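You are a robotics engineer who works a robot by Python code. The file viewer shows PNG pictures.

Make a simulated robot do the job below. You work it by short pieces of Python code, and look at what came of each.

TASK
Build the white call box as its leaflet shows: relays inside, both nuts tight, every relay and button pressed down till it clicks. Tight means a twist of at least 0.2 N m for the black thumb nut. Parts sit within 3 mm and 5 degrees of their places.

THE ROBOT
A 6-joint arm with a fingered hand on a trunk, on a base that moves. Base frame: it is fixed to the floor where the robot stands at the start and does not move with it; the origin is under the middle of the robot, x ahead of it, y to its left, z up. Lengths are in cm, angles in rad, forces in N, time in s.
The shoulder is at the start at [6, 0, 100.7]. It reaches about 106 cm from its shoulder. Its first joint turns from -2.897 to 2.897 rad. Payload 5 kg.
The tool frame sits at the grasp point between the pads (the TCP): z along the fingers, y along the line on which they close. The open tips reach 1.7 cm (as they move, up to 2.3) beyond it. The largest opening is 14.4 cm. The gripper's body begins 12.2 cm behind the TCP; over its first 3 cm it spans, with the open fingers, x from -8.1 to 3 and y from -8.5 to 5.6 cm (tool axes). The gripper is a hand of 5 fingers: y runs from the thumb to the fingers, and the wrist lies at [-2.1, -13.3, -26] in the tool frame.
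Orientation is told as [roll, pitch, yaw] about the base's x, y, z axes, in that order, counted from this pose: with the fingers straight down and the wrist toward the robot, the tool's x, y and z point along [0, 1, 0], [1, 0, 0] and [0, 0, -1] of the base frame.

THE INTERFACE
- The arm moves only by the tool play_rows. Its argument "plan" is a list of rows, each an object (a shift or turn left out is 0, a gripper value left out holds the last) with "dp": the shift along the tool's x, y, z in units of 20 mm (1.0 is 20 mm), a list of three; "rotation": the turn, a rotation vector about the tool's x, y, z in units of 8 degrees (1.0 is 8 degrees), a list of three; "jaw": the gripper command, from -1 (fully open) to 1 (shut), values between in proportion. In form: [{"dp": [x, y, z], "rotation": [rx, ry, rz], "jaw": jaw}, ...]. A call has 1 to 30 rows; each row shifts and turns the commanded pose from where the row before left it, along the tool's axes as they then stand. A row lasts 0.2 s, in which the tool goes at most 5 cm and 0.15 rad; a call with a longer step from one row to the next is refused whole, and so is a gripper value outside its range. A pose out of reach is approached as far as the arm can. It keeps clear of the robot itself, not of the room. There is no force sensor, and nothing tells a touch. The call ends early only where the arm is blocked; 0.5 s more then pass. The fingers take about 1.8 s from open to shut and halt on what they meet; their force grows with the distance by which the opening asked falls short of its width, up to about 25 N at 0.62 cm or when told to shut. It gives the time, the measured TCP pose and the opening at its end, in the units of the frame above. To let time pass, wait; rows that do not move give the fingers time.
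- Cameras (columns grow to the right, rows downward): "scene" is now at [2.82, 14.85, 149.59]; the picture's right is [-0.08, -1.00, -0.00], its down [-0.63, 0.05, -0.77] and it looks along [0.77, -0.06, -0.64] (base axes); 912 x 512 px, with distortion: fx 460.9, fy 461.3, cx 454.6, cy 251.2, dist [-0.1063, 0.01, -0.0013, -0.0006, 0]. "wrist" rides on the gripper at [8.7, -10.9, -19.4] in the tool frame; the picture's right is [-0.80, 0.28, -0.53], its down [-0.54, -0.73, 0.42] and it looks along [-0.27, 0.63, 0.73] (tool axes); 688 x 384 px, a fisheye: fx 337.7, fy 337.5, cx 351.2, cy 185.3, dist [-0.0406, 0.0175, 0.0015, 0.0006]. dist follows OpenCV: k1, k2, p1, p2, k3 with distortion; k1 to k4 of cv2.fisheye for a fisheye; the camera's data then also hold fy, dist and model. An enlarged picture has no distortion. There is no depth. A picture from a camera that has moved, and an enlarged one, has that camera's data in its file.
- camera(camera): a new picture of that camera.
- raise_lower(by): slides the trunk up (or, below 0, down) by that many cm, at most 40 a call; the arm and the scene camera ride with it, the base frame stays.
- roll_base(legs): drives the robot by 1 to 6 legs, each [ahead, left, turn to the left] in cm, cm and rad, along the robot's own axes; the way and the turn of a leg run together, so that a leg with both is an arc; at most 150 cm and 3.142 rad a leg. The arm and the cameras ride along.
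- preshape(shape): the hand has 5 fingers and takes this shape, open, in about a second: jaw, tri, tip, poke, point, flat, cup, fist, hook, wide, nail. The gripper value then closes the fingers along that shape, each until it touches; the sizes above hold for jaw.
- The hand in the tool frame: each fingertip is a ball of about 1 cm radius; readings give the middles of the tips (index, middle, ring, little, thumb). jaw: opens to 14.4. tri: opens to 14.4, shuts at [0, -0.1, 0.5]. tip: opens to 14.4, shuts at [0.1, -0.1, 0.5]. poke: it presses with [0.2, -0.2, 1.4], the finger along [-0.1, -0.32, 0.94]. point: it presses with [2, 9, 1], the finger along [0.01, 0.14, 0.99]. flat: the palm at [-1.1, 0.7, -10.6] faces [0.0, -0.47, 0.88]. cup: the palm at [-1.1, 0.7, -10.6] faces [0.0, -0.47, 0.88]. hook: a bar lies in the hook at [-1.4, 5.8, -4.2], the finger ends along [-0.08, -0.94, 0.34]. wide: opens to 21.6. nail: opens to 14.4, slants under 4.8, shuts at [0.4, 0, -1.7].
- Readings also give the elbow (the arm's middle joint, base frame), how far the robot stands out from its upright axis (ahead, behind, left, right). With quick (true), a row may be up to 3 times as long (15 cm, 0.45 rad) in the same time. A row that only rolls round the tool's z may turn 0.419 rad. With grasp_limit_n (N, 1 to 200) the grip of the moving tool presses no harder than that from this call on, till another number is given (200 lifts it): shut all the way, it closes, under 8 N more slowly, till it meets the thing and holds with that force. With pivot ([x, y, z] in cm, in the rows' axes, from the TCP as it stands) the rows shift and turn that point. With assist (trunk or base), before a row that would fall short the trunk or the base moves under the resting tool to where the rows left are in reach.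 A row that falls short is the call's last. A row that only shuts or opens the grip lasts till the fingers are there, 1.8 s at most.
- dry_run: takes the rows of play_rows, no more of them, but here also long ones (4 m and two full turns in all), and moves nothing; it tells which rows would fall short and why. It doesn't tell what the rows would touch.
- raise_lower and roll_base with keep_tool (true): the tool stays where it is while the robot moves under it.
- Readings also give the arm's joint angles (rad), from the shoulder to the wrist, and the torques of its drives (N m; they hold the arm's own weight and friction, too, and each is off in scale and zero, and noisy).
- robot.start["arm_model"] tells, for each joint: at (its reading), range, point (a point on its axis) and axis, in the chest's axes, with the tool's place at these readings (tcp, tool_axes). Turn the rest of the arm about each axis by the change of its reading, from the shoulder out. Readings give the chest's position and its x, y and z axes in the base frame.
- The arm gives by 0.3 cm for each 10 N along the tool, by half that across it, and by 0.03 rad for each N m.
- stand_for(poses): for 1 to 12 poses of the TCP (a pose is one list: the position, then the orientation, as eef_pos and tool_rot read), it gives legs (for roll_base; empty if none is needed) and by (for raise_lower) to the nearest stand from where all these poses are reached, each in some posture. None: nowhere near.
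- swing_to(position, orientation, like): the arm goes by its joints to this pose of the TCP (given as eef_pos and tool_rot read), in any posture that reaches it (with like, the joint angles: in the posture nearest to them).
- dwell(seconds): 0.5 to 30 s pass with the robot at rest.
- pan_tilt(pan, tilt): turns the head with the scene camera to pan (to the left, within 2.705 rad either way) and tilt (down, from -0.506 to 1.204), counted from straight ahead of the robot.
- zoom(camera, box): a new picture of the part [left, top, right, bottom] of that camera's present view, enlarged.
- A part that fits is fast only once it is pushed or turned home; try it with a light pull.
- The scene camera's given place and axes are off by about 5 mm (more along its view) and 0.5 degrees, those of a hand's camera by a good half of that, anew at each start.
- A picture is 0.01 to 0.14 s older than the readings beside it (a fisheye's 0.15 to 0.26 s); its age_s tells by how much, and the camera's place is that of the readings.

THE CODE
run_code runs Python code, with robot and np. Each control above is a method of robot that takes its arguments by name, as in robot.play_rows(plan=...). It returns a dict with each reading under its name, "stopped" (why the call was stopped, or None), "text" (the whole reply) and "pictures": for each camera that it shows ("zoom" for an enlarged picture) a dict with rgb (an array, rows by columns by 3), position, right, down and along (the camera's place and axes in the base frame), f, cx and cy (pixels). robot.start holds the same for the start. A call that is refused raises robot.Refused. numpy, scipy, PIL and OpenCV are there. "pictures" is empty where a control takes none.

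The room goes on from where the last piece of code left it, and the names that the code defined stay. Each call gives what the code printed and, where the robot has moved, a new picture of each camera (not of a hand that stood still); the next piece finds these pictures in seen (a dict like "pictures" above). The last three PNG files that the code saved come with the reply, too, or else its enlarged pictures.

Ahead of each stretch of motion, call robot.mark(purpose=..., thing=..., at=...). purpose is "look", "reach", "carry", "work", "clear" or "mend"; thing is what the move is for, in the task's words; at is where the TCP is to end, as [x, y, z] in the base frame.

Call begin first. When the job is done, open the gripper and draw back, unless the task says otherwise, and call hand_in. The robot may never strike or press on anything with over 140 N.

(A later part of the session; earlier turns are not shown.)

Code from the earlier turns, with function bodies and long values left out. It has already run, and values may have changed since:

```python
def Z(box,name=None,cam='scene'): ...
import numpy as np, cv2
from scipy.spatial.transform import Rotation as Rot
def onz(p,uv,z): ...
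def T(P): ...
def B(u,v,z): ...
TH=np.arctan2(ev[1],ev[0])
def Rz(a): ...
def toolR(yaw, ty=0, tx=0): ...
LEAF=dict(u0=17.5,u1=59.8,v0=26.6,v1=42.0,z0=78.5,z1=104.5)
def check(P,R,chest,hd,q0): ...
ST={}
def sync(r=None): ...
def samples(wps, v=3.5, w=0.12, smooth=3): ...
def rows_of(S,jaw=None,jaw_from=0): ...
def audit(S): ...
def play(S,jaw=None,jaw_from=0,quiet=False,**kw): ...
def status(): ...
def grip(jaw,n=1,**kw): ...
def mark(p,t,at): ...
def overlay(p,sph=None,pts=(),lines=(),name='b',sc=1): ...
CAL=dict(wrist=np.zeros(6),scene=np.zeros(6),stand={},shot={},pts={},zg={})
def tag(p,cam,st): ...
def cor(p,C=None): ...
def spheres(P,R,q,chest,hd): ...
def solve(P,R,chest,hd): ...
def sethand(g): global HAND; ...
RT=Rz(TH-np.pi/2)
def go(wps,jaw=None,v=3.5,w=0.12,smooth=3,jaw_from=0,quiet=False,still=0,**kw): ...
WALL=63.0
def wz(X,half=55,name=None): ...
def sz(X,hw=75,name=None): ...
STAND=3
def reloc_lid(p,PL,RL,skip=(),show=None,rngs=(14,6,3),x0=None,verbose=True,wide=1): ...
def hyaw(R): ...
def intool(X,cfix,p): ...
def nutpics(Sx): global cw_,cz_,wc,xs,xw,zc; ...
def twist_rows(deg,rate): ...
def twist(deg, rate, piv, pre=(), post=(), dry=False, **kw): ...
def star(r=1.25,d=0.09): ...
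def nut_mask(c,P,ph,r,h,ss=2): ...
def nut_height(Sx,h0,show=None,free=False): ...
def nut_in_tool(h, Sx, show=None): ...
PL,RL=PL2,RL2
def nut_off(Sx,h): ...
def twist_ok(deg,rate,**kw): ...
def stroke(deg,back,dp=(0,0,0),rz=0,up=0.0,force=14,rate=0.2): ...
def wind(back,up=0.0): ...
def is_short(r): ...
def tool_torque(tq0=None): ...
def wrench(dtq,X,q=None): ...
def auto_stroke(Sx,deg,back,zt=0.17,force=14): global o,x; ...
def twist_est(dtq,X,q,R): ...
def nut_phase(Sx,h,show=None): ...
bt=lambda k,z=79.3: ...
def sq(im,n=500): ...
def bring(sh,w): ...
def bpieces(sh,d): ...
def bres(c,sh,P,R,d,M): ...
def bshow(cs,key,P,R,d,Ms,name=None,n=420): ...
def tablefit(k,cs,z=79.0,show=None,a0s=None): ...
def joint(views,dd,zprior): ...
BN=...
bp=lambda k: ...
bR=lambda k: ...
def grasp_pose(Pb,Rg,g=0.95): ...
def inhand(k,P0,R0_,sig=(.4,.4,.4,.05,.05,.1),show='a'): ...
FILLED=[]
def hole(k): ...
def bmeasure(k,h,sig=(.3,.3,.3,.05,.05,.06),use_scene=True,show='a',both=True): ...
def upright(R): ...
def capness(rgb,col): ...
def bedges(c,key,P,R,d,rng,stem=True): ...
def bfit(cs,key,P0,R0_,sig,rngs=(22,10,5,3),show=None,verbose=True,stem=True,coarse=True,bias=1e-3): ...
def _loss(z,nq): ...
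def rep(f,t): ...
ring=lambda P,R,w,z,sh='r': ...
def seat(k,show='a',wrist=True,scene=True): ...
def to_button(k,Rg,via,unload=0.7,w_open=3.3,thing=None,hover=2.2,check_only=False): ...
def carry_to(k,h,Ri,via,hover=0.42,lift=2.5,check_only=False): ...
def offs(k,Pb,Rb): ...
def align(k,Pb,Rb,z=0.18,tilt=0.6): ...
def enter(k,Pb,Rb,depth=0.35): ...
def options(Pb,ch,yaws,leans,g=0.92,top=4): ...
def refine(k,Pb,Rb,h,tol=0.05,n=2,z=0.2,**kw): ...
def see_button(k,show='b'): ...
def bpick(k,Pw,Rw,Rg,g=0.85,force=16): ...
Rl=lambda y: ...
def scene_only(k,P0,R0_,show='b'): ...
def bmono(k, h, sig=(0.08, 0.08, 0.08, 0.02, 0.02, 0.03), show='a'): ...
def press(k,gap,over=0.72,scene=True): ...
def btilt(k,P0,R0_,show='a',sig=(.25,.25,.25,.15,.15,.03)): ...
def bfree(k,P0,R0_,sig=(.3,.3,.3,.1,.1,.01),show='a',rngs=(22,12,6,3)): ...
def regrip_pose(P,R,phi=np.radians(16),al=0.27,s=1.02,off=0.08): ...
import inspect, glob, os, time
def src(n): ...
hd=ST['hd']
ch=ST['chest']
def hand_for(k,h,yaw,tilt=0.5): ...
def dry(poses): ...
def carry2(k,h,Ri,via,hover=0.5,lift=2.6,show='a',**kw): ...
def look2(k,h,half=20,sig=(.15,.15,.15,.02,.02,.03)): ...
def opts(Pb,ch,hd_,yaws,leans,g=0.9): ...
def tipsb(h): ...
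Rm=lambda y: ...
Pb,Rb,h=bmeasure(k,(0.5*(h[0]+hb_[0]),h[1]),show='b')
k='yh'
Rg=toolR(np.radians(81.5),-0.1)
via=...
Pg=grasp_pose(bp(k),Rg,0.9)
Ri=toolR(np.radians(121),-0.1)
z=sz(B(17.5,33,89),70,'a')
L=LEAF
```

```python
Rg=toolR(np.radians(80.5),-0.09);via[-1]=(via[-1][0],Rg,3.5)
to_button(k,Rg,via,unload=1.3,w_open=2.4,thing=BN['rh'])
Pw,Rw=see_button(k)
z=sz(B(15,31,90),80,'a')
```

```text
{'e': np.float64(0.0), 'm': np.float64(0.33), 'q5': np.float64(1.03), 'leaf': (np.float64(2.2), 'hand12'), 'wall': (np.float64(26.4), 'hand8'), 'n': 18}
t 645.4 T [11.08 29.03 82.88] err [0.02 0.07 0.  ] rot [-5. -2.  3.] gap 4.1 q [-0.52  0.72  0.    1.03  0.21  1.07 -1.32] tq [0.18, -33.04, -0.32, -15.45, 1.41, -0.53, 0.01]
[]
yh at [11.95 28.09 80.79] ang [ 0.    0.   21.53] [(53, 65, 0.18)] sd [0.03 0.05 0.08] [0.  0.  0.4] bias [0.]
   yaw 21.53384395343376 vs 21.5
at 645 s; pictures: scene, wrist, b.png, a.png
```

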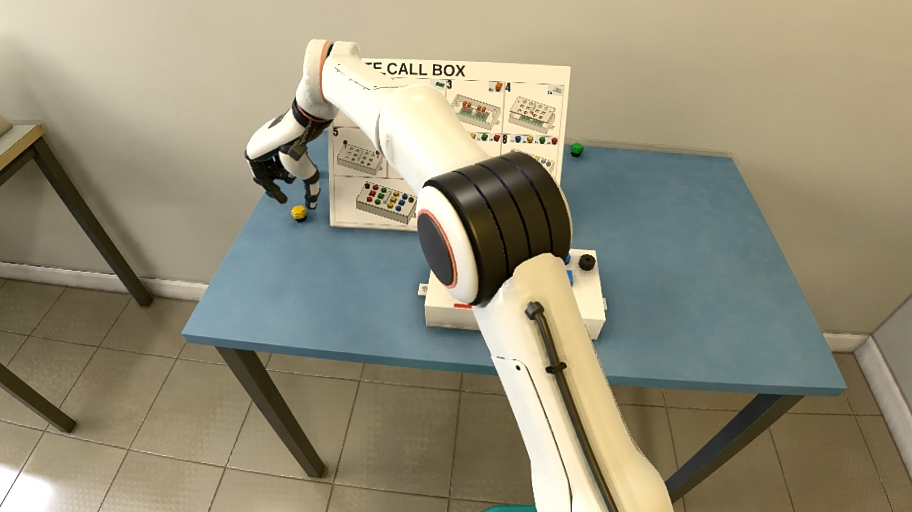

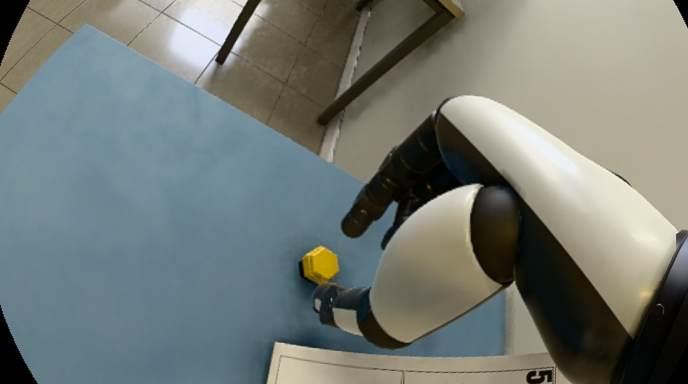

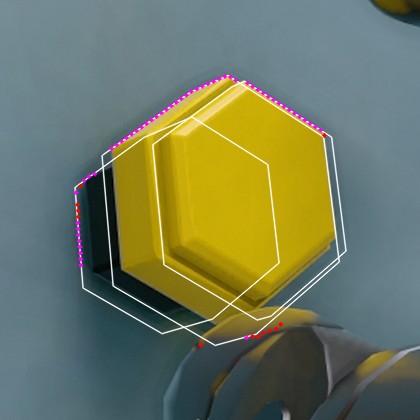

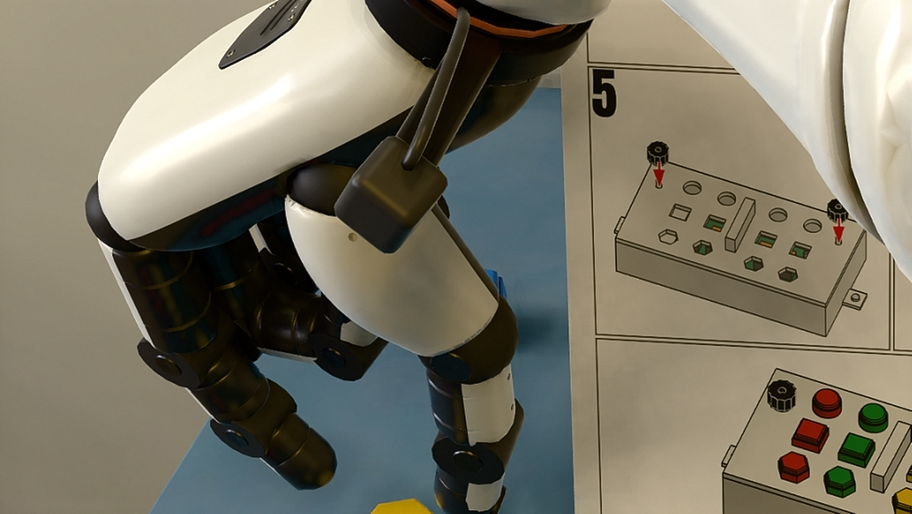

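```python
c=cor(wz(bp(k)+[0,0,.4],38))
f=bfit([c],k,bp(k)+[0,0,.1],bR(k),[.3,.3,.1,1e-4,1e-4,.05],show='b',coarse=False,rngs=(16,8,4,3))
Pw,Rw=f[0],f[1]
def bpick(k,Pw,Rw,Rg,g=0.85,force=16):
    sync();Pg=grasp_pose(Pw,Rg,g);d=Pg-ST['cP']
    go([(ST['cP']+d*[1,1,0.35],Rg,1.0),(Pg,Rg,0.8)],quiet=True,still=2)
    w=wz(Pw+[0,0,.3],34);f=bfit([cor(w)],k,Pw,Rw,[.3,.3,.12,.003,.003,.05],verbose=True,coarse=False,rngs=(22,10,5,3),show='c')
    e=grasp_pose(f[0],ST['R'],g)-ST['P'];et=ST['R'].T@e;print('before closing, off by',et,'z',round(e[2],2))
    if np.linalg.norm(e)>0.6: print('large offset: not closing');return False
    xh=ST['R'][:,0]*[1,1,0];xh/=np.linalg.norm(xh);ex=e@xh
    if abs(ex)>0.16 or abs(e[2])>0.22: go([(ST['cP']+xh*ex*0.9+[0,0,e[2]*0.7],None,0.3)],quiet=True,smooth=1)
    grip(1.0,n=2,grasp_limit_n=force);status();return True
def inhand(k,P0,R0_,sig=(.3,.3,.2,.05,.05,.1),show='a'):
    w=wz(P0+[0,0,.2],32);f=bfit([cor(w)],k,P0,R0_,sig,show=show,coarse=False,rngs=(26,12,5,3))
    h=(ST['R'].T@(f[0]-ST['P']),ST['R'].T@f[1]);print('in tool',h[0]);return h
```

```text
yh at [11.21 28.91 79.25] ang [-0.   -0.   21.48] [(128, 133, 0.15)] sd [0.01 0.01 0.02] [0.  0.  0.2] bias [0.]
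at 645 s; pictures: b.png
```

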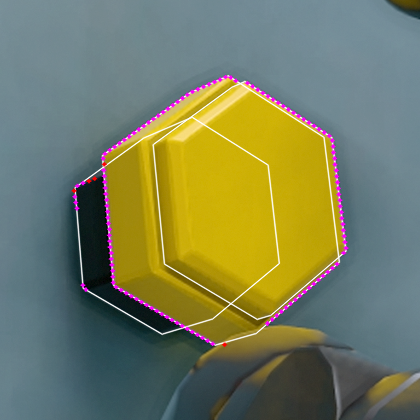

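```python
d=Pw-c['position'];Pw=0.6*Pw+0.4*(Pw+d*(79.17-Pw[2])/d[2])
if bpick(k,Pw,Rw,Rg,g=0.88,force=16):
    hb_=inhand(k,Pw,Rw)
    print('tips about the button',tipsb(hb_))
```

```text
yh at [11.05 28.9  79.2 ] ang [-0.07 -0.06 21.54] [(123, 142, 0.15)] sd [0.01 0.01 0.02] [0.2 0.2 0.2] bias [0.]
before closing, off by [0.09 0.18 0.06] z -0.06
grip gap 2.25 tips [0.08, 2.04, 0.45] [-0.04, -1.91, 0.37] None
t 649.0 T [11.28 28.89 80.85] err [ 0.03 -0.03  0.07] rot [4. 1. 1.] gap 2.25 q [-0.51  0.72  0.    1.09  0.26  1.01 -1.35] tq [0.18, -32.39, -0.23, -15.06, 1.43, -0.54, -0.05]
yh at [11.17 28.88 79.21] ang [-0.32  0.35 22.1 ] [(88, 108, 0.29)] sd [0.02 0.03 0.04] [0.8 0.5 0.4] bias [-0.]
in tool [0.18 0.1  1.63]
tips about the button [array([-0.01,  1.94,  1.18]), array([ 0.1 , -2.01,  1.27])]
at 649 s; pictures: scene, wrist, c.png, a.png
```

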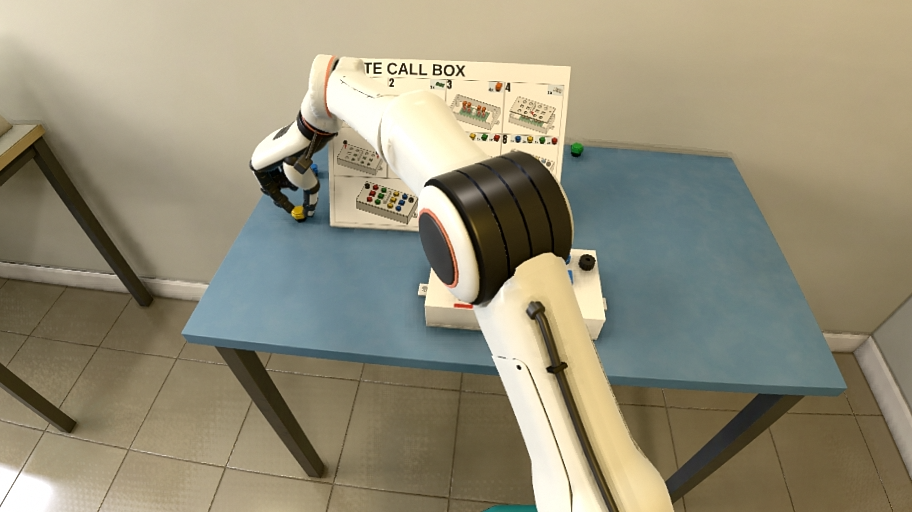

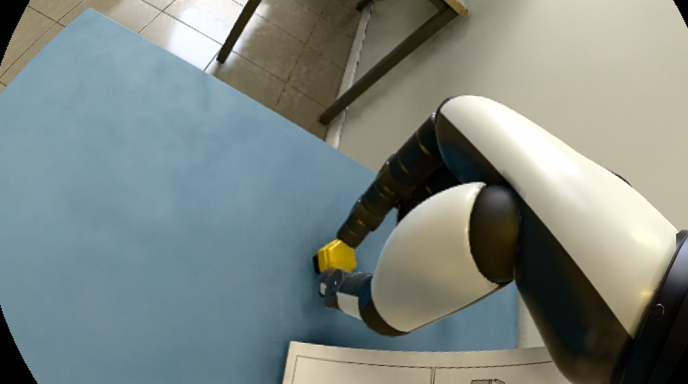

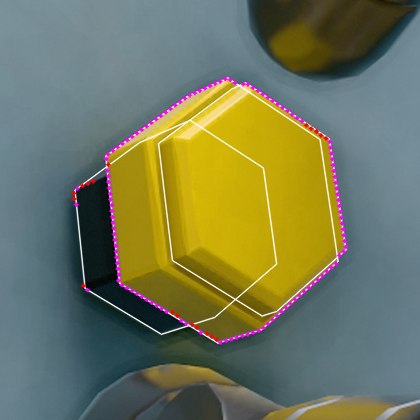

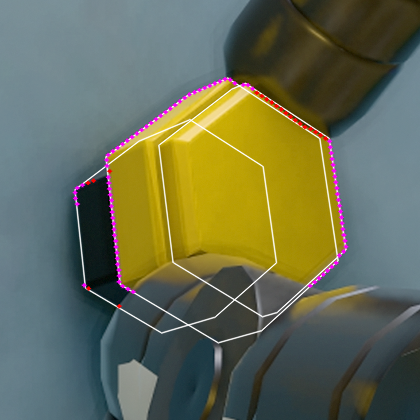

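```python
s_=inspect.getsource(bmeasure).replace("f=bfit(cs,k,P0,R0_,sig,show=show)","f=bfit(cs,k,P0,R0_,sig,show=show,coarse=False,rngs=(24,10,5,3))");exec(s_)
hb_=(np.array([0.18,0.03,1.63]),hb_[1])
Ri=hand_for(k,hb_,119,tilt=0.4)
Rm=lambda y:Rz(np.radians(y-hyaw(Ri)))@Ri
Pb,Rb,h=carry2(k,hb_,Ri,[(B(11.8,23,86),Rm(82),2.8),(B(21,15.5,88),Rm(92),3.6),(B(38,10.3,89.0),Rm(110),3.8),(B(51.5,9.8,89.0),Ri,3.5)])
```

```text
hand yaw 118.7 corr -0.3
{'e': np.float64(0.0), 'm': np.float64(0.09), 'q5': np.float64(1.02), 'leaf': (np.float64(2.2), 'hand11'), 'wall': (np.float64(26.5), 'hand8'), 'n': 22}
t 654.8 T [55.41  9.69 86.13] err [-0.07 -0.19 -0.33] rot [ 9.  2. -2.] gap 2.27 q [ 0.19  0.04  0.    1.93 -0.01  1.85 -2.92] tq [-0.17, -14.97, -0.28, -11.12, 1.94, 2.29, -0.04]
[]
reloc_lid wrist [ 0.02 -0.17  0.3 ] [-0.6  2.2  0.6] inl 73 / 84 med 0.26
yh at [55.22  9.66 84.48] ang [ 0.23 -0.59 59.59] [(76, 108, 0.31)] sd [0.01 0.03 0.04] [0.4 0.6 0.4] bias [0.]
   wrist stem end vs hole [-0.02 -0.12  0.16] tilt/yaw [-0.2 -0.6 59.3]
reloc_lid scene [-0.03  0.01 -0.01] [ 0.3 -0.2  0.8] inl 118 / 135 med 0.33
yh at [55.2   9.66 84.44] ang [-0.24  0.09 59.55] [(79, 110, 0.58), (78, 112, 0.69)] sd [0.   0.01 0.01] [0.3 0.4 0.3] bias [-0.  0.]
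   both  stem end vs hole [-0.05 -0.13  0.12] tilt/yaw [-0.2  0.2 59.3]
[ 0.15 -0.13  1.58] [0.18 0.03 1.63] 2.27 [0.12, 1.9, 0.44] [-0.04, -1.91, 0.37]
at 655 s; pictures: scene, wrist, a.png
```

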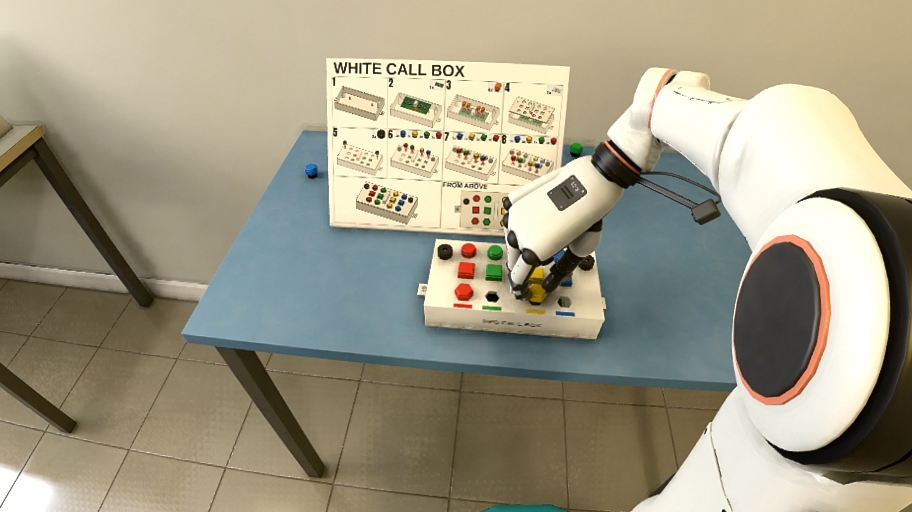

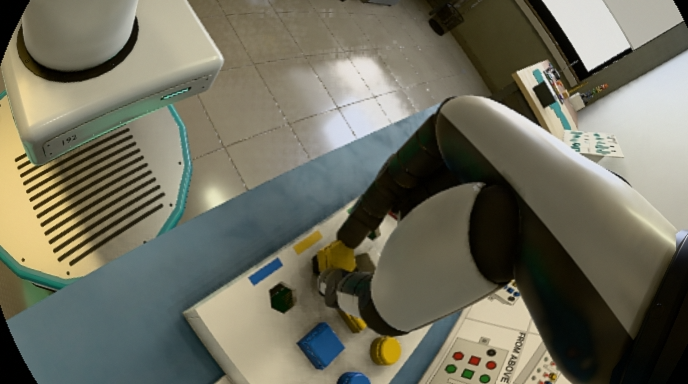

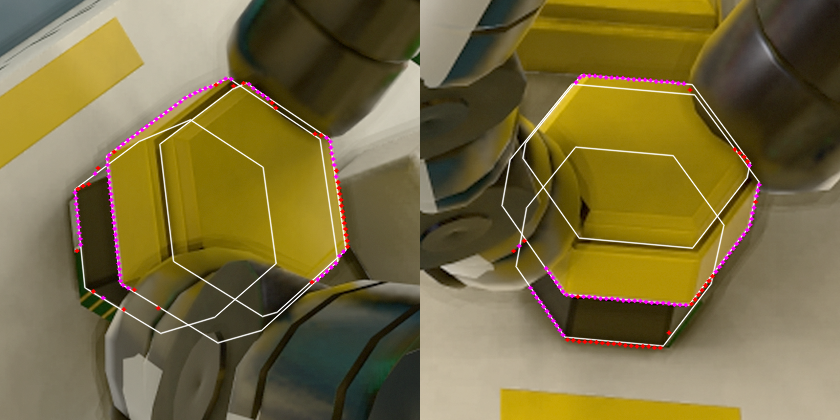

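```python
go([(ST['cP']+RL@np.array([0.05,0.15,0.02]),None,0.2)],still=3,smooth=1)
Pb,Rb,h=bmeasure(k,h,show='b')
o=offs(k,Pb,Rb);a=Rot.from_matrix(RL.T@Rb).as_euler('xyz',degrees=True);ya=(a[2]+30)%60-30
if np.hypot(o[0],o[1])<0.09 and abs(ya)<2.2:
    tq0=np.array(ST['r']['joint torques'])
    enter(k,Pb,Rb,depth=0.45)
    print(ST['r']['fingertips'][0],ST['r']['fingertips'][4])
    Pb2,Rb2,h2=bmeasure(k,h)
```

```text
t 655.6 T [55.27  9.92 86.11] err [-0.07  0.02 -0.37] rot [ 9.  2. -2.] gap 2.27 q [ 0.19  0.04  0.    1.92 -0.01  1.85 -2.91] tq [0.02, -16.1, -0.33, -12.05, 2.12, 2.2, -0.05]
reloc_lid wrist [ 0.02 -0.11  0.09] [-0.1  0.4  0.1] inl 76 / 84 med 0.3
yh at [55.26  9.81 84.44] ang [-2.22 -0.79 59.68] [(80, 103, 0.38)] sd [0.01 0.03 0.05] [0.4 0.4 0.4] bias [0.]
   wrist stem end vs hole [ 0.04 -0.01  0.12] tilt/yaw [-2.3  0.4 59.4]
reloc_lid scene [-0.03  0.01 -0.03] [ 0.4 -0.2  0.9] inl 114 / 137 med 0.34
yh at [55.18  9.82 84.32] ang [-2.15 -0.76 59.27] [(77, 104, 0.51), (52, 113, 1.47)] sd [0.   0.   0.01] [0.3 0.4 0.3] bias [-0.  0.]
   both  stem end vs hole [-0.04  0.   -0.  ] tilt/yaw [-2.2  0.4 59. ]
t 656.7 T [55.48  9.94 85.66] err [ 0.01 -0.13 -0.37] rot [ 9.  2. -2.] gap 2.27 q [ 0.2   0.04  0.    1.93 -0.    1.84 -2.92] tq [0.26, -16.36, -0.13, -11.99, 1.87, 2.06, -0.03]
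dtq [ 0.24 -0.26  0.2   0.06 -0.25 -0.14  0.02] F [ 0.56 -0.96  0.09]
[0.12, 1.9, 0.44] [-0.04, -1.91, 0.37]
reloc_lid wrist [0.17 0.   0.01] [-1.8 -0.3  0.1] inl 72 / 86 med 0.31
yh at [55.01  9.87 83.79] ang [ 4.3   4.96 60.66] [(82, 112, 0.37)] sd [0.01 0.03 0.04] [0.3 0.8 0.5] bias [0.]
   wrist stem end vs hole [-0.35  0.11 -0.52] tilt/yaw [ 5.9  2.  60.5]
reloc_lid scene [-0.03  0.01 -0.02] [ 0.3 -0.1  0.9] inl 116 / 132 med 0.33
yh at [55.02  9.87 83.81] ang [ 4.23  5.24 61.01] [(83, 112, 0.47), (24, 65, 1.65)] sd [0.   0.01 0.01] [0.3 0.7 0.5] bias [0. 0.]
   both  stem end vs hole [-0.34  0.1  -0.5 ] tilt/yaw [ 5.9  2.2 60.9]
at 657 s; pictures: scene, wrist, b.png, a.png
```

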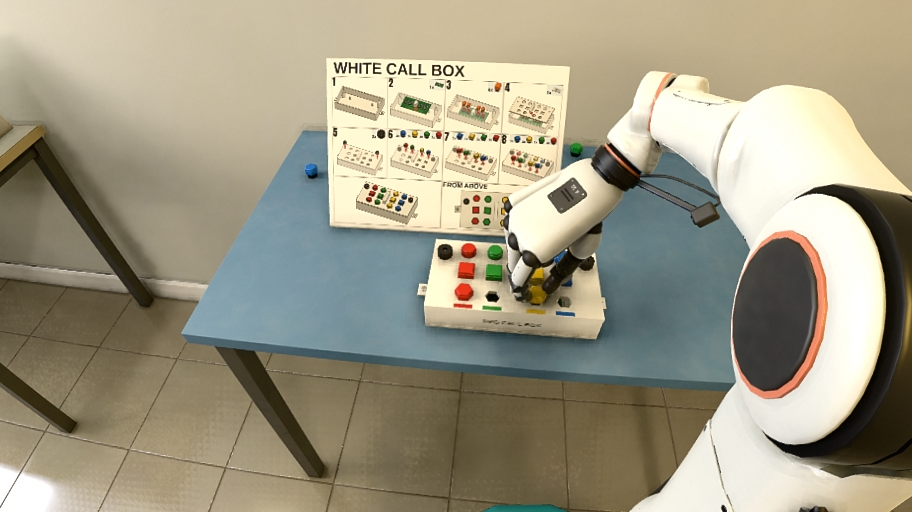

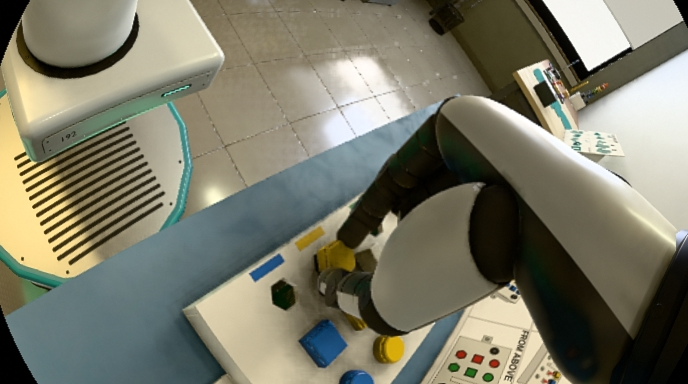

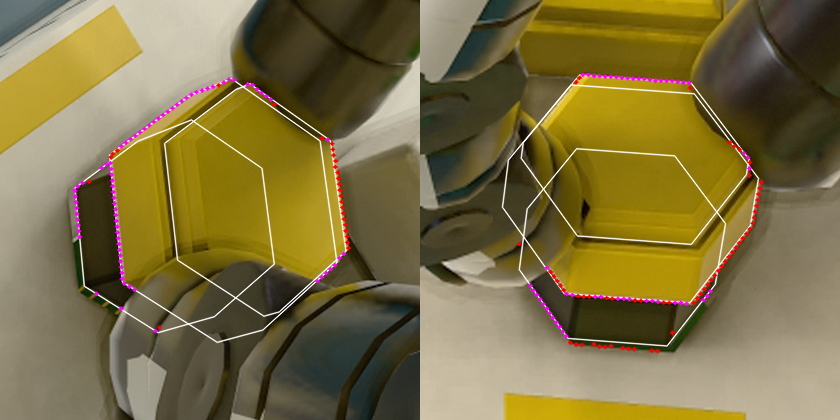

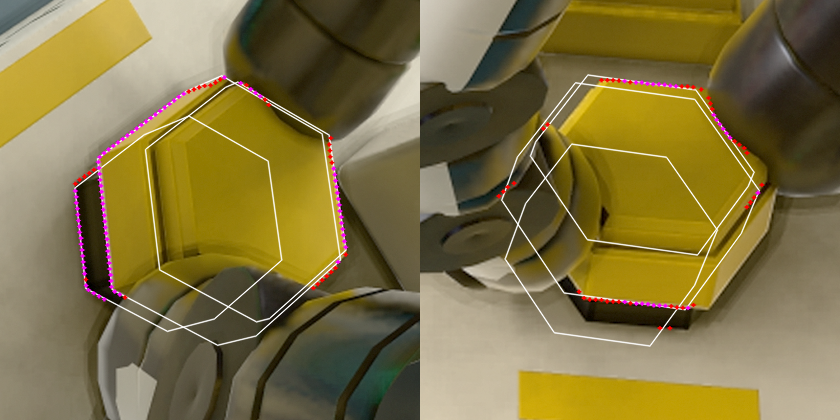

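```python
press(k,0.64,over=0.68)
print(ST['gap'],[RL.T@(ST['P']+ST['R']@np.array(t)-hole(k)) for t in (ST['r']['fingertips'][0],ST['r']['fingertips'][4])],is_short(ST['r']))
```

```text
t 658.4 T [55.35 10.04 85.16] err [0.06 0.02 0.45] rot [ 9. -2. -5.] gap 2.15 q [ 0.19  0.05  0.    1.94  0.01  1.81 -2.91] tq [-0.59, -10.02, -0.33, -5.63, -0.27, 0.6, -0.01]
F [ -0.69  -3.55 -16.39] [0.15, 1.65, 0.34] [-0.12, -1.48, 0.19]
yh wrist gap under cap 0.02 75
yh scene gap under cap -0.01 79
2.15 [array([-1.3 , -0.63,  1.6 ]), array([1.34, 1.07, 1.77])] []
at 658 s; pictures: scene, wrist, a.png
```

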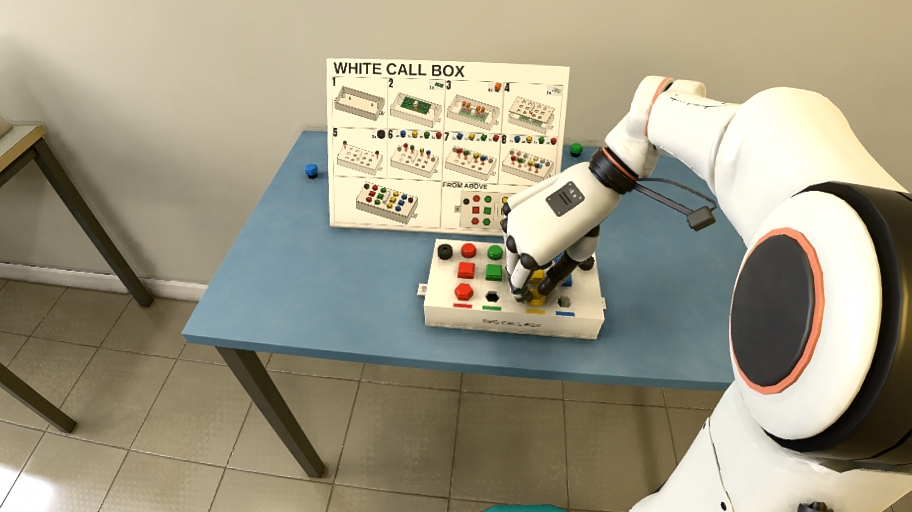

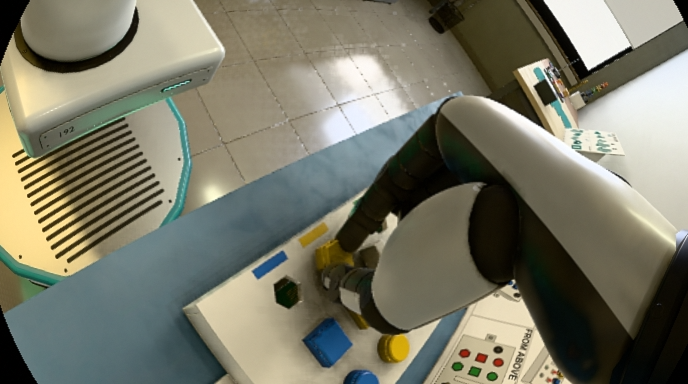

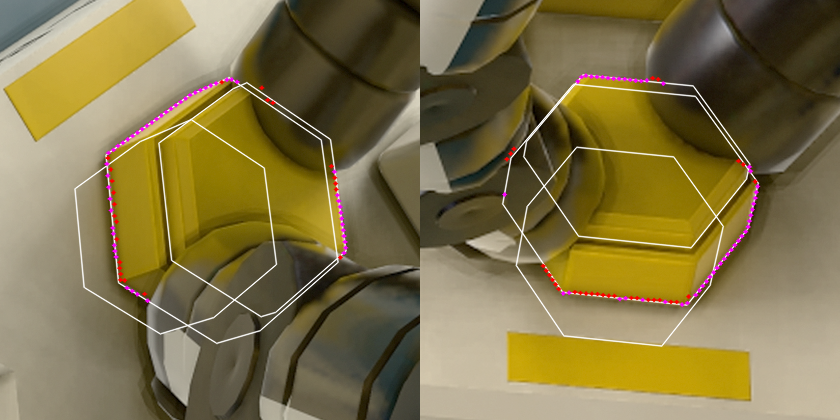

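```python
FILLED.append(('h',2))
def toolP(yaw,lean,pitch): return toolR(np.radians(yaw))@Rot.from_euler('x',pitch).as_matrix()@Rot.from_euler('y',lean).as_matrix()
LEAF0=dict(LEAF);WALL0=WALL
LEAF.update(u0=17.0,u1=60.1,v0=27.3,v1=42.9);WALL=63.0
sethand(3.8);k='gh';out=[]
for yaw in (41,44,47):
  for l in (-0.25,-0.3,-0.35,-0.4):
    for p in (0,-0.07):
        R=toolP(yaw,l,p);P=grasp_pose(bp(k),R,0.85);q=solve(P,R,ch,hd)
        if q is None: continue
        c=check(P,R,ch,hd,q);print(yaw,l,p,'leaf %.1f %s wall %.1f %s'%(*c['leaf'],*c['wall']),c['q'][[1,3,5]])
R=toolP(45,-0.33,-0.07);P=grasp_pose(bp(k),R,0.85);q=solve(P,R,ch,hd)
z=sz(B(62,42,92),110,None);L=LEAF
overlay(cor(z),sph=[s for s in spheres(P,R,q,ch,hd) if s[2] not in('fore','elbow')],lines=[[B(L['u1'],L['v0'],L['z0']),B(L['u1'],L['v1'],L['z1']),B(40,L['v1'],L['z1'])],[B(60,60,77.95),B(80,60,77.95)],[B(60,63,77.95),B(80,63,77.95)]],name='a');
```

```text
41 -0.25 0 leaf 1.1 cam wall -0.4 hand18 [1.01 0.62 1.1 ]
41 -0.25 -0.07 leaf 1.9 cam wall 0.0 hand18 [0.94 0.77 0.97]
41 -0.3 0 leaf 0.4 cam wall -0.1 hand18 [0.95 0.73 0.99]
41 -0.3 -0.07 leaf 1.2 cam wall 0.3 hand18 [0.89 0.86 0.88]
41 -0.35 0 leaf -0.2 cam wall 0.2 hand18 [0.9  0.82 0.89]
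41 -0.35 -0.07 leaf 0.5 cam wall 0.7 hand18 [0.85 0.93 0.79]
41 -0.4 0 leaf -0.8 cam wall 0.5 hand18 [0.86 0.9  0.8 ]
41 -0.4 -0.07 leaf -0.1 cam wall 1.0 hand18 [0.81 1.   0.7 ]
44 -0.25 0 leaf 2.0 cam wall -0.5 hand18 [1.04 0.57 1.15]
44 -0.25 -0.07 leaf 2.8 cam wall -0.0 hand18 [0.96 0.72 1.03]
44 -0.3 0 leaf 1.4 cam wall -0.2 hand18 [0.97 0.7  1.03]
44 -0.3 -0.07 leaf 2.2 cam wall 0.3 hand18 [0.91 0.82 0.93]
44 -0.35 0 leaf 0.8 cam wall 0.1 hand18 [0.91 0.8  0.93]
44 -0.35 -0.07 leaf 1.5 cam wall 0.6 hand18 [0.86 0.91 0.83]
44 -0.4 0 leaf 0.2 cam wall 0.5 hand18 [0.87 0.88 0.84]
44 -0.4 -0.07 leaf 0.9 cam wall 0.9 hand18 [0.83 0.98 0.75]
47 -0.25 0 leaf 2.9 cam wall -0.5 hand18 [1.07 0.5  1.21]
47 -0.25 -0.07 leaf 3.8 cam wall -0.1 hand18 [0.99 0.67 1.09]
47 -0.3 0 leaf 2.3 cam wall -0.2 hand18 [0.99 0.66 1.08]
47 -0.3 -0.07 leaf 3.2 cam wall 0.2 hand18 [0.93 0.78 0.98]
47 -0.35 0 leaf 1.7 cam wall 0.1 hand18 [0.93 0.77 0.97]
47 -0.35 -0.07 leaf 2.6 cam wall 0.6 hand18 [0.88 0.88 0.89]
47 -0.4 0 leaf 1.2 cam wall 0.5 hand18 [0.88 0.86 0.88]
47 -0.4 -0.07 leaf 2.0 cam wall 0.9 hand18 [0.84 0.96 0.79]
at 658 s; pictures: a.png
```

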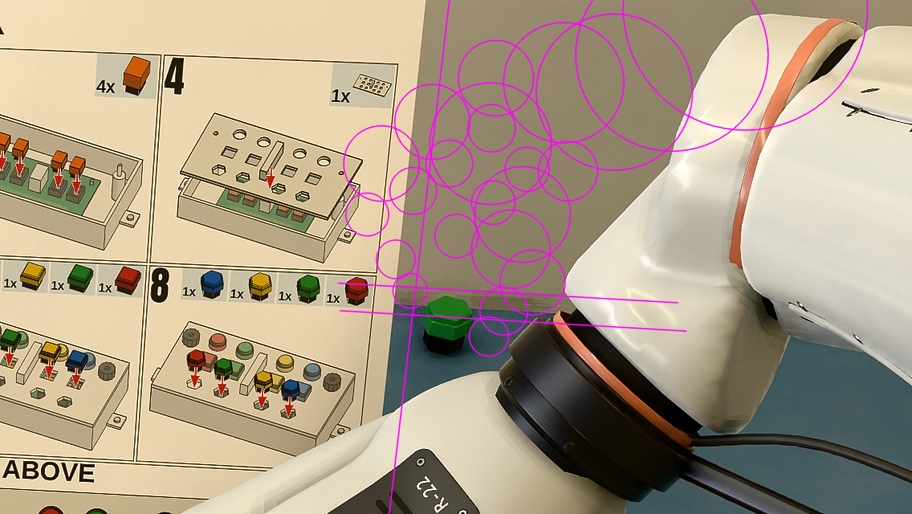

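```python
print(WALL0,LEAF0,STAND,CAL['stand'],ST['hd'],TH,T(ST['chest']))
import re
txt=''.join(open(f).read() for f in ['lib7.py','lib8.py','lib9.py'])
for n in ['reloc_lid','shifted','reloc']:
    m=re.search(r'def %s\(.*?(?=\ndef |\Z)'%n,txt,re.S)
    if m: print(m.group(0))
sc=cor(tag(dict(seen['scene']),'scene',STAND)) if 'scene' in seen else None
z=cor(tag(Z([0,235,220,330],'a'),'scene',STAND));zsk=z
```

```text
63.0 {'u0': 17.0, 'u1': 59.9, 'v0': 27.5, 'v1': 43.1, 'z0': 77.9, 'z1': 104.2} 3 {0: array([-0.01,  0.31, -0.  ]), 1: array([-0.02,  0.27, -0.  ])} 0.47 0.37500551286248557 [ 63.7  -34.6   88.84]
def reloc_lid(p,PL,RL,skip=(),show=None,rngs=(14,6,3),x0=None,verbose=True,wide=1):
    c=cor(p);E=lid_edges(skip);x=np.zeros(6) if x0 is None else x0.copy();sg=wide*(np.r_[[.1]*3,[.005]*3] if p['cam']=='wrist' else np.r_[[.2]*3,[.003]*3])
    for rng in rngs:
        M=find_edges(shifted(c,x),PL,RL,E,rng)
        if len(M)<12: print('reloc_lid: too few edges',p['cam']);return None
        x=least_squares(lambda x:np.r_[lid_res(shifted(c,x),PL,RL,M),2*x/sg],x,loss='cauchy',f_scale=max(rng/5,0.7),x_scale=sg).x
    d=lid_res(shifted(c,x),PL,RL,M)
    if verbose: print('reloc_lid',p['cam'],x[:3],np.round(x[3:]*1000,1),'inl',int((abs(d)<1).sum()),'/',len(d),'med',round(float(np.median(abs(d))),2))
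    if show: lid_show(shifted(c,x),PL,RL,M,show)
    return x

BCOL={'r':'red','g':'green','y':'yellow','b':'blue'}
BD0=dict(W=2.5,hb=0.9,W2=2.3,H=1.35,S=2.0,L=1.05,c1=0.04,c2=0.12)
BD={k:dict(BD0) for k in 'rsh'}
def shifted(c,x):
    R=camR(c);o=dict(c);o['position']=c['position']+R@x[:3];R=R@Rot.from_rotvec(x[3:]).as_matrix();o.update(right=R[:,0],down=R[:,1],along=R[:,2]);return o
at 658 s; pictures: a.png
```

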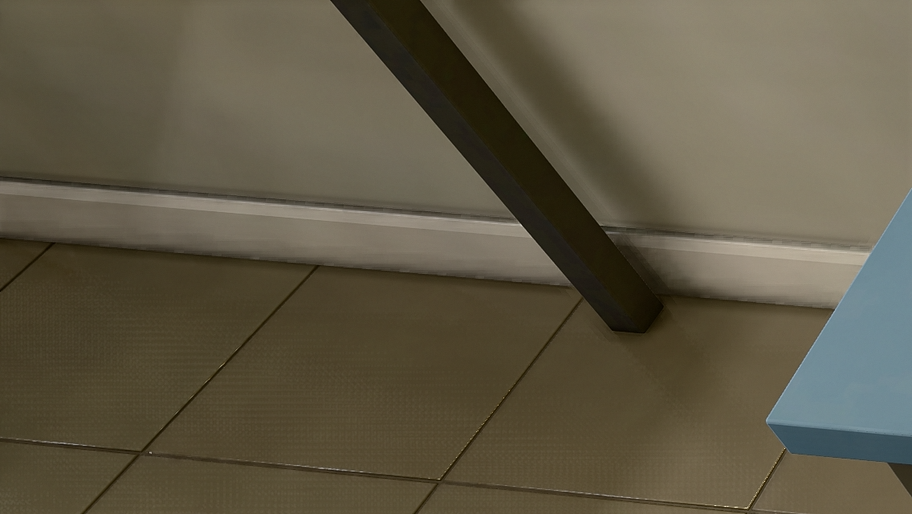

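```python
print(T(onz(zsk,[(50,242),(315,266),(570,288),(830,308)],0)))
LEAF.update(LEAF0);LEAF['u1']=59.6
sethand(3.8);k='gh'
for yaw,l,p in ((46,-0.45,-0.08),(47,-0.48,-0.08),(48,-0.5,-0.08),(46,-0.42,-0.1)):
    R=toolP(yaw,l,p);P=grasp_pose(bp(k),R,0.85);q=solve(P,R,ch,hd);c=check(P,R,ch,hd,q);print(yaw,l,p,'leaf %.1f %s wall %.1f %s'%(*c['leaf'],*c['wall']),c['q'])
for du,dv in ((-18,-4),(-18,-7),(-22,-6)):
    chE=ch+RT@np.array([du,dv,0]);print('stand',du,dv)
    R=toolP(66,-0.47,-0.08);P=grasp_pose(hole('gh'),R,0.0);q=solve(P,R,chE,hd);print('  gh insert',q)
    print('  bh pick');opts(bp('bh'),chE,hd,[49],[-0.2,-0.3,-0.4]);opts(bp('bh'),chE,hd,[-11],[-0.2,-0.3])
    print('  bh insert');opts(hole('bh'),chE,hd,[60],[-0.2,-0.35])
print(ST['r']['robot x, y, heading'],[ (k_,v) for k_,v in ST['r'].items() if 'stand' in k_ or 'ahead' in k_])
```

```text
[[-158.53   60.8     0.  ]
 [-124.92   60.78    0.  ]
 [ -93.56   60.92    0.  ]
 [ -62.57   61.37    0.  ]]
46 -0.45 -0.08 leaf 1.7 cam wall 1.3 hand18 [ 0.2   0.79  0.    1.05  0.41  0.68 -1.59]
47 -0.48 -0.08 leaf 1.7 cam wall 1.5 hand18 [ 0.2   0.78  0.    1.08  0.44  0.64 -1.63]
48 -0.5 -0.08 leaf 1.9 cam wall 1.7 hand18 [ 0.2   0.77  0.    1.1   0.47  0.62 -1.68]
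46 -0.42 -0.1 leaf 2.2 cam wall 1.3 hand18 [ 0.21  0.81  0.    1.03  0.44  0.71 -1.61]
stand -18 -4
  gh insert [ 0.56 -0.32  0.    2.41  0.74  1.07 -2.66]
  bh pick
    yaw 49 lean -0.20 leaf 0.9 hand2 wall 13.4 hand18 [-0.32  0.85  0.    0.89 -0.06  0.87 -0.83] 0.86
    yaw 49 lean -0.30 leaf 2.6 hand2 wall 14.0 hand18 [-0.35  0.8   0.    0.98 -0.16  0.77 -0.73] 0.94
    yaw 49 lean -0.40 leaf 4.1 hand5 wall 14.7 hand18 [-0.39  0.77  0.    1.05 -0.3   0.68 -0.61] 1.02
    yaw -11 lean -0.20  -
    yaw -11 lean -0.30  -
  bh insert
    yaw 60 lean -0.20 leaf 16.5 hand13 wall 46.3 hand18 [ 0.73 -0.04  0.    2.05  0.36  1.35 -2.46] 0.51
    yaw 60 lean -0.35 leaf 16.5 hand13 wall 47.5 hand18 [ 0.75 -0.15  0.    2.18  0.49  1.22 -2.56] 0.39
stand -18 -7
  gh insert [ 0.52 -0.23  0.    2.34  0.77  1.02 -2.64]
  bh pick
    yaw 49 lean -0.20 leaf 0.9 hand2 wall 13.4 hand18 [-0.3   0.99  0.    0.63 -0.1   1.   -0.86] 0.6
    yaw 49 lean -0.30 leaf 2.6 hand2 wall 14.0 hand18 [-0.33  0.93  0.    0.76 -0.18  0.87 -0.78] 0.73
    yaw 49 lean -0.40 leaf 4.1 hand5 wall 14.7 hand18 [-0.37  0.88  0.    0.87 -0.29  0.76 -0.68] 0.83
    yaw -11 lean -0.20  -
    yaw -11 lean -0.30  -
  bh insert
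    yaw 60 lean -0.20 leaf 16.5 hand13 wall 46.3 hand18 [ 0.69  0.02  0.    1.98  0.37  1.33 -2.41] 0.59
    yaw 60 lean -0.35 leaf 16.5 hand13 wall 47.5 hand18 [ 0.7  -0.08  0.    2.11  0.5   1.18 -2.52] 0.46
stand -22 -6
  gh insert [ 0.64 -0.2   0.    2.31  0.71  1.13 -2.74]
  bh pick
    yaw 49 lean -0.20 leaf 0.9 hand2 wall 13.4 hand18 [-0.25  0.86  0.    0.86 -0.01  0.9  -0.92] 0.83
    yaw 49 lean -0.30 leaf 2.6 hand2 wall 14.0 hand18 [-0.29  0.81  0.    0.96 -0.1   0.78 -0.84] 0.93
    yaw 49 lean -0.40 leaf 4.1 hand5 wall 14.7 hand18 [-0.32  0.77  0.    1.05 -0.22  0.67 -0.72] 1.01
    yaw -11 lean -0.20  -
    yaw -11 lean -0.30  -
  bh insert
    yaw 60 lean -0.20 leaf 16.5 hand13 wall 46.3 hand18 [ 0.78  0.06  0.    1.93  0.34  1.4  -2.5 ] 0.5
    yaw 60 lean -0.35 leaf 16.5 hand13 wall 47.5 hand18 [ 0.79 -0.03  0.    2.06  0.47  1.26 -2.61] 0.4
[27.27, -69.99, 0.47] [('stands out', [56.8, 31.9, 31.9, 31.9])]
at 658 s; pictures: none, as the robot has not moved
```

```python
k='gh';Rg=toolP(46.5,-0.46,-0.08)
via=[(B(58.5,12,89.6),toolP(104,-0.15,0),3.0),(B(68,23,90),toolP(78,-0.3,-0.03),3.6),(B(71.5,37,89.5),toolP(55,-0.42,-0.07),3.8),(B(69,51,87),Rg,3.2)]
to_button(k,Rg,via,unload=1.3,check_only=True)
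Pg=grasp_pose(bp(k),Rg,0.85)
r=robot.dry_run(plan=rows_of([(ST['cP']+[0,0,4],ST['cR'])]+[(p,r_) for p,r_,_ in via]+[(Pg+[0,0,4],Rg),(Pg,Rg)]));print(r['text'][:200])
assert r['text'].startswith('every row')
to_button(k,Rg,via,unload=1.3,w_open=2.4,thing=BN['yh'])
c=cor(wz(bp(k)+[0,0,.4],38))
f=bfit([c],k,bp(k)+[0,0,.1],bR(k),[.3,.3,.1,1e-4,1e-4,.05],show='b',coarse=False,rngs=(22,10,5,3))
Pw,Rw=f[0],f[1]
z=sz(B(63,48,90),80,'a')
```

```text
{'e': np.float64(0.0), 'm': np.float64(0.09), 'q5': np.float64(0.72), 'dq': np.float64(0.13), 'leaf': (np.float64(2.1), 'cam'), 'wall': (np.float64(1.4), 'hand18'), 'q': array([ 0.2 ,  0.77,  0.  ,  1.03,  0.37,  0.72, -1.57]), 'n': 23}
every row is in reach
fingertips at the last pose, as now bent (base frame): [[113.6, -37.0, 80.1], [110.1, -38.4, 88.3], [111.4, -39.5, 90.1], [112.4, -40.1, 91.5], [112.5, -39.9, 80.1]]
{'e': np.float64(0.0), 'm': np.float64(0.09), 'q5': np.float64(0.72), 'leaf': (np.float64(2.1), 'cam'), 'wall': (np.float64(1.4), 'hand18'), 'n': 22}
t 665.3 T [65.84 56.75 82.65] err [ 0.   -0.23 -0.16] rot [ 9. -2. -0.] gap 4.08 q [ 0.2   0.76  0.    1.06  0.4   0.7  -1.59] tq [0.22, -33.99, -0.25, -15.94, 1.18, -1.1, 0.08]
[]
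gh at [66.06 57.06 79.33] ang [  0.     0.   -19.02] [(115, 149, 0.52)] sd [0.03 0.01 0.02] [0.  0.  0.4] bias [0.]
at 665 s; pictures: scene, wrist, b.png, a.png
```

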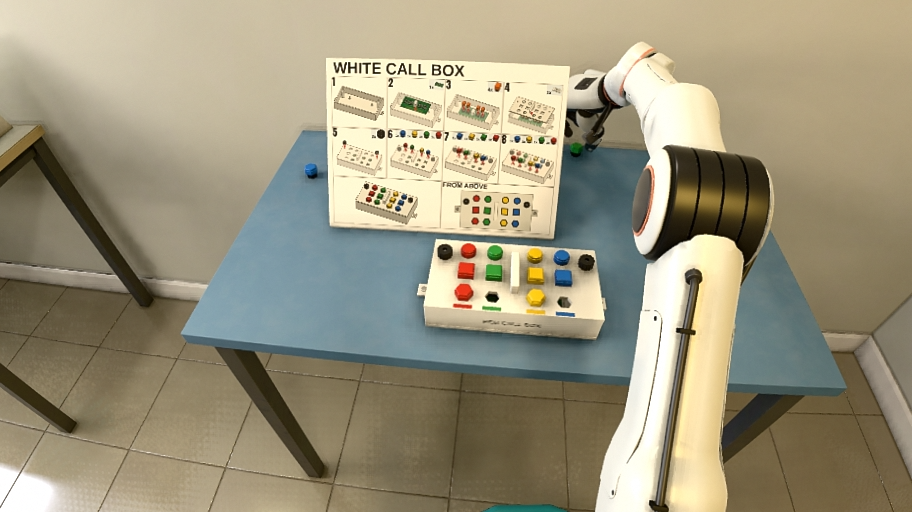

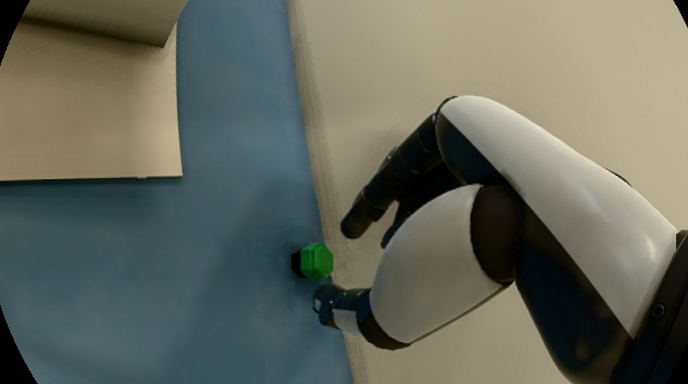

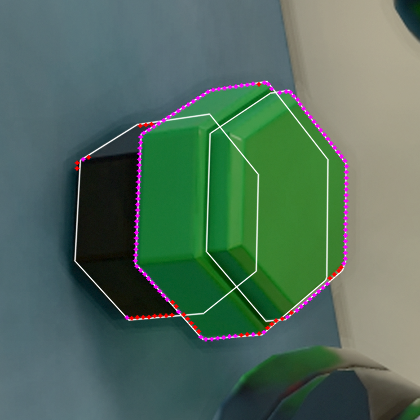

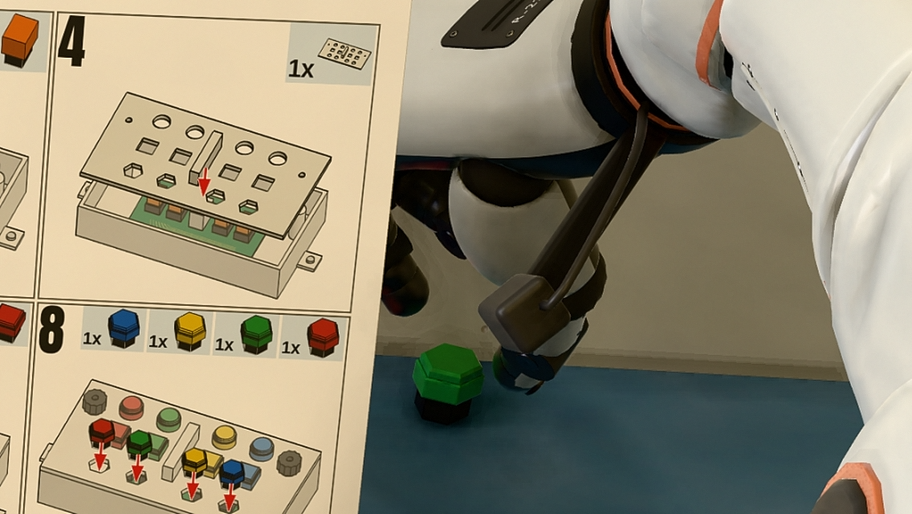

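```python
d=Pw-c['position'];Pw=0.6*Pw+0.4*(Pw+d*(79.17-Pw[2])/d[2])
Rg=toolP(45,-0.46,-0.075)
if bpick(k,Pw,Rw,Rg,g=0.85,force=16):
    hb_=inhand(k,Pw,Rw)
    print('tips about the button',tipsb(hb_))
```

```text
gh at [65.76 57.08 78.96] ang [  0.27   0.02 -19.13] [(111, 148, 0.64)] sd [0.04 0.01 0.02] [0.2 0.2 0.4] bias [0.]
before closing, off by [0.21 0.08 0.24] z -0.3
grip gap 2.3 tips [0.21, 1.81, 0.5] [0.02, -2.13, 0.46] None
t 669.2 T [65.6  56.87 80.5 ] err [-0.06  0.28 -0.02] rot [-1. -2.  3.] gap 2.3 q [ 0.19  0.78  0.    1.07  0.39  0.65 -1.56] tq [0.21, -34.33, -0.27, -15.9, 1.12, -1.28, 0.04]
gh at [65.94 57.24 79.1 ] ang [  1.8    0.68 -16.33] [(86, 111, 0.24)] sd [0.06 0.02 0.04] [0.5 0.4 0.5] bias [0.]
in tool [ 0.18 -0.08  1.48]
tips about the button [array([-0.45,  1.85,  0.96]), array([-0.3 , -2.09,  0.89])]
at 669 s; pictures: scene, wrist, c.png, a.png
```

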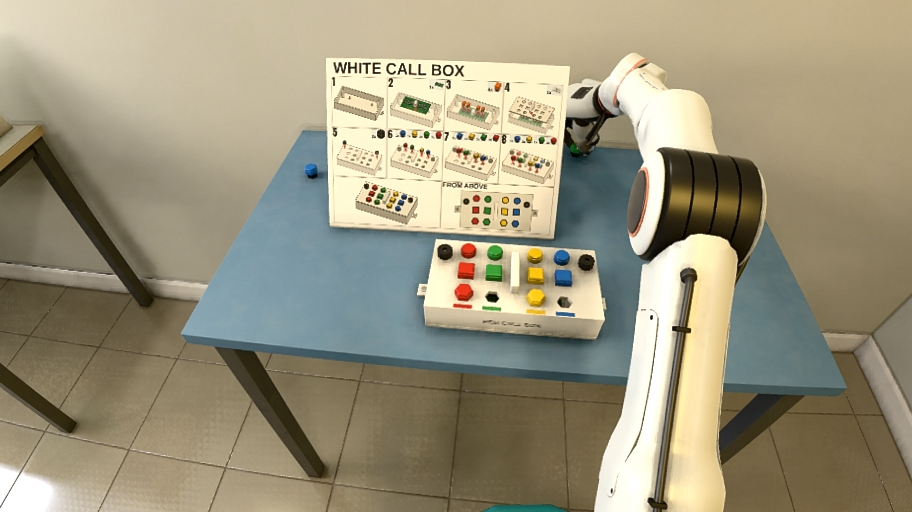

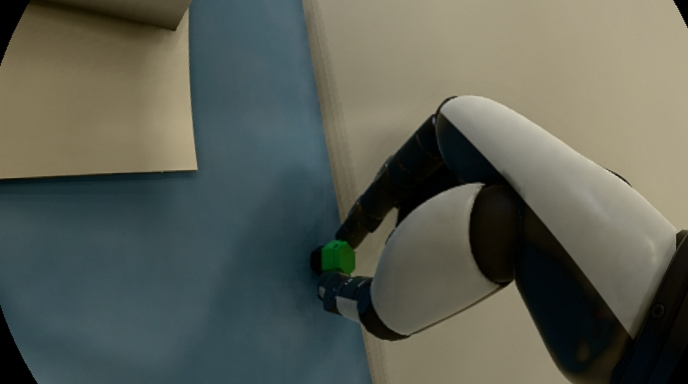

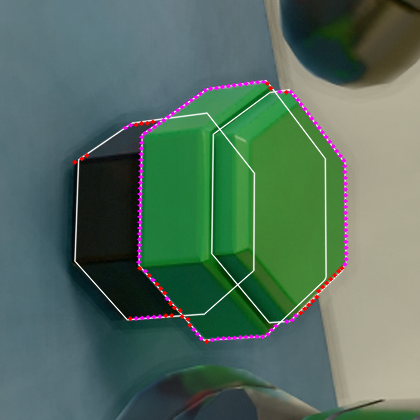

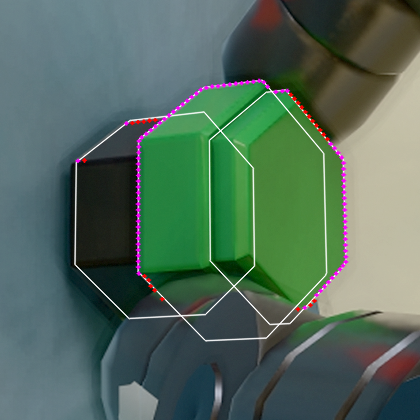

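```python
hb_=(hb_[0]*[1,0,1]+[0,-0.03,0],hb_[1])
Ri=hand_for(k,hb_,62,tilt=0.6)
Rm=lambda y:Rz(np.radians(y-hyaw(Ri)))@Ri
D_=RT@np.array([-20,-6.5,0.]);Pt=hole(k)+[0,0,1.11+0.5]-Ri@hb_[0];Pe=Pt-D_;Pe[2]=89.4
P0=ST['cP'];sethand(2.4)
S=samples([(P0+RT@np.array([0.2,-0.2,2.6]),None,1.3),(B(69,51,87),Rm(48),2.5),(B(71.5,37,89.3),Rm(55),3.8),(Pe,Ri,3.6)]);a=audit(S);print({x:a[x] for x in('e','m','q5','leaf','wall','n')},a['q'])
assert a['e']<.01 and a['leaf'][0]>1 and a['wall'][0]>0.8
r=robot.dry_run(plan=rows_of(S[3::4]+[S[-1],(Pe-[0,0,5],Ri)]));print(r['text'][:100]);assert r['text'].startswith('every row')
mark('carry',BN[k],Pt-[0,0,1.6]);r=play(S);print(is_short(r))
if not r['stopped'] and not is_short(r):
    leg=Rz(-ST['hd'])@D_;print(leg)
    r=robot.roll_base(legs=[[float(leg[0]),float(leg[1]),0.0]]);sync(r);print(r['stopped'],r['robot x, y, heading'],T(ST['chest']));status()
    zl=sz(PL,100);xs=reloc_lid(zl,PL,RL,skip=FILLED,rngs=(24,14,6,3),wide=3,show='a')
```

```text
hand yaw 61.8 corr -0.2
{'e': np.float64(0.0), 'm': np.float64(0.31), 'q5': np.float64(0.65), 'leaf': (np.float64(1.5), 'cam'), 'wall': (np.float64(1.4), 'hand18'), 'n': 17} [ 0.55 -0.32  0.    2.26  0.6   1.1  -2.42]
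every row is in reach
fingertips at the last pose, as now bent (base frame): [[76.0, -54.3, 84.0], [
t 673.1 T [68.53 15.77 89.46] err [-0.08  0.11  0.06] rot [ 1. -3. -1.] gap 2.05 q [ 0.54 -0.33  0.    2.26  0.6   1.09 -2.41] tq [0.73, -9.89, -0.23, -14.56, 2.27, 0.69, 0.09]
[]
[-4.57 20.53  0.  ]
None [13.33, -53.66, 0.469] [ 43.97 -41.02  88.96]
t 674.8 T [48.72  9.17 89.41] err [0. 0. 0.] rot [0. 0. 0.] gap 2.05 q [ 0.54 -0.33  0.    2.25  0.59  1.09 -2.41] tq [-0.11, -9.92, -0.19, -14.63, 2.38, 0.86, -0.02]
reloc_lid scene [-0.08  0.11 -0.08] [ 2.  -0.3  0.2] inl 135 / 136 med 0.31
at 675 s; pictures: scene, wrist, a.png
```

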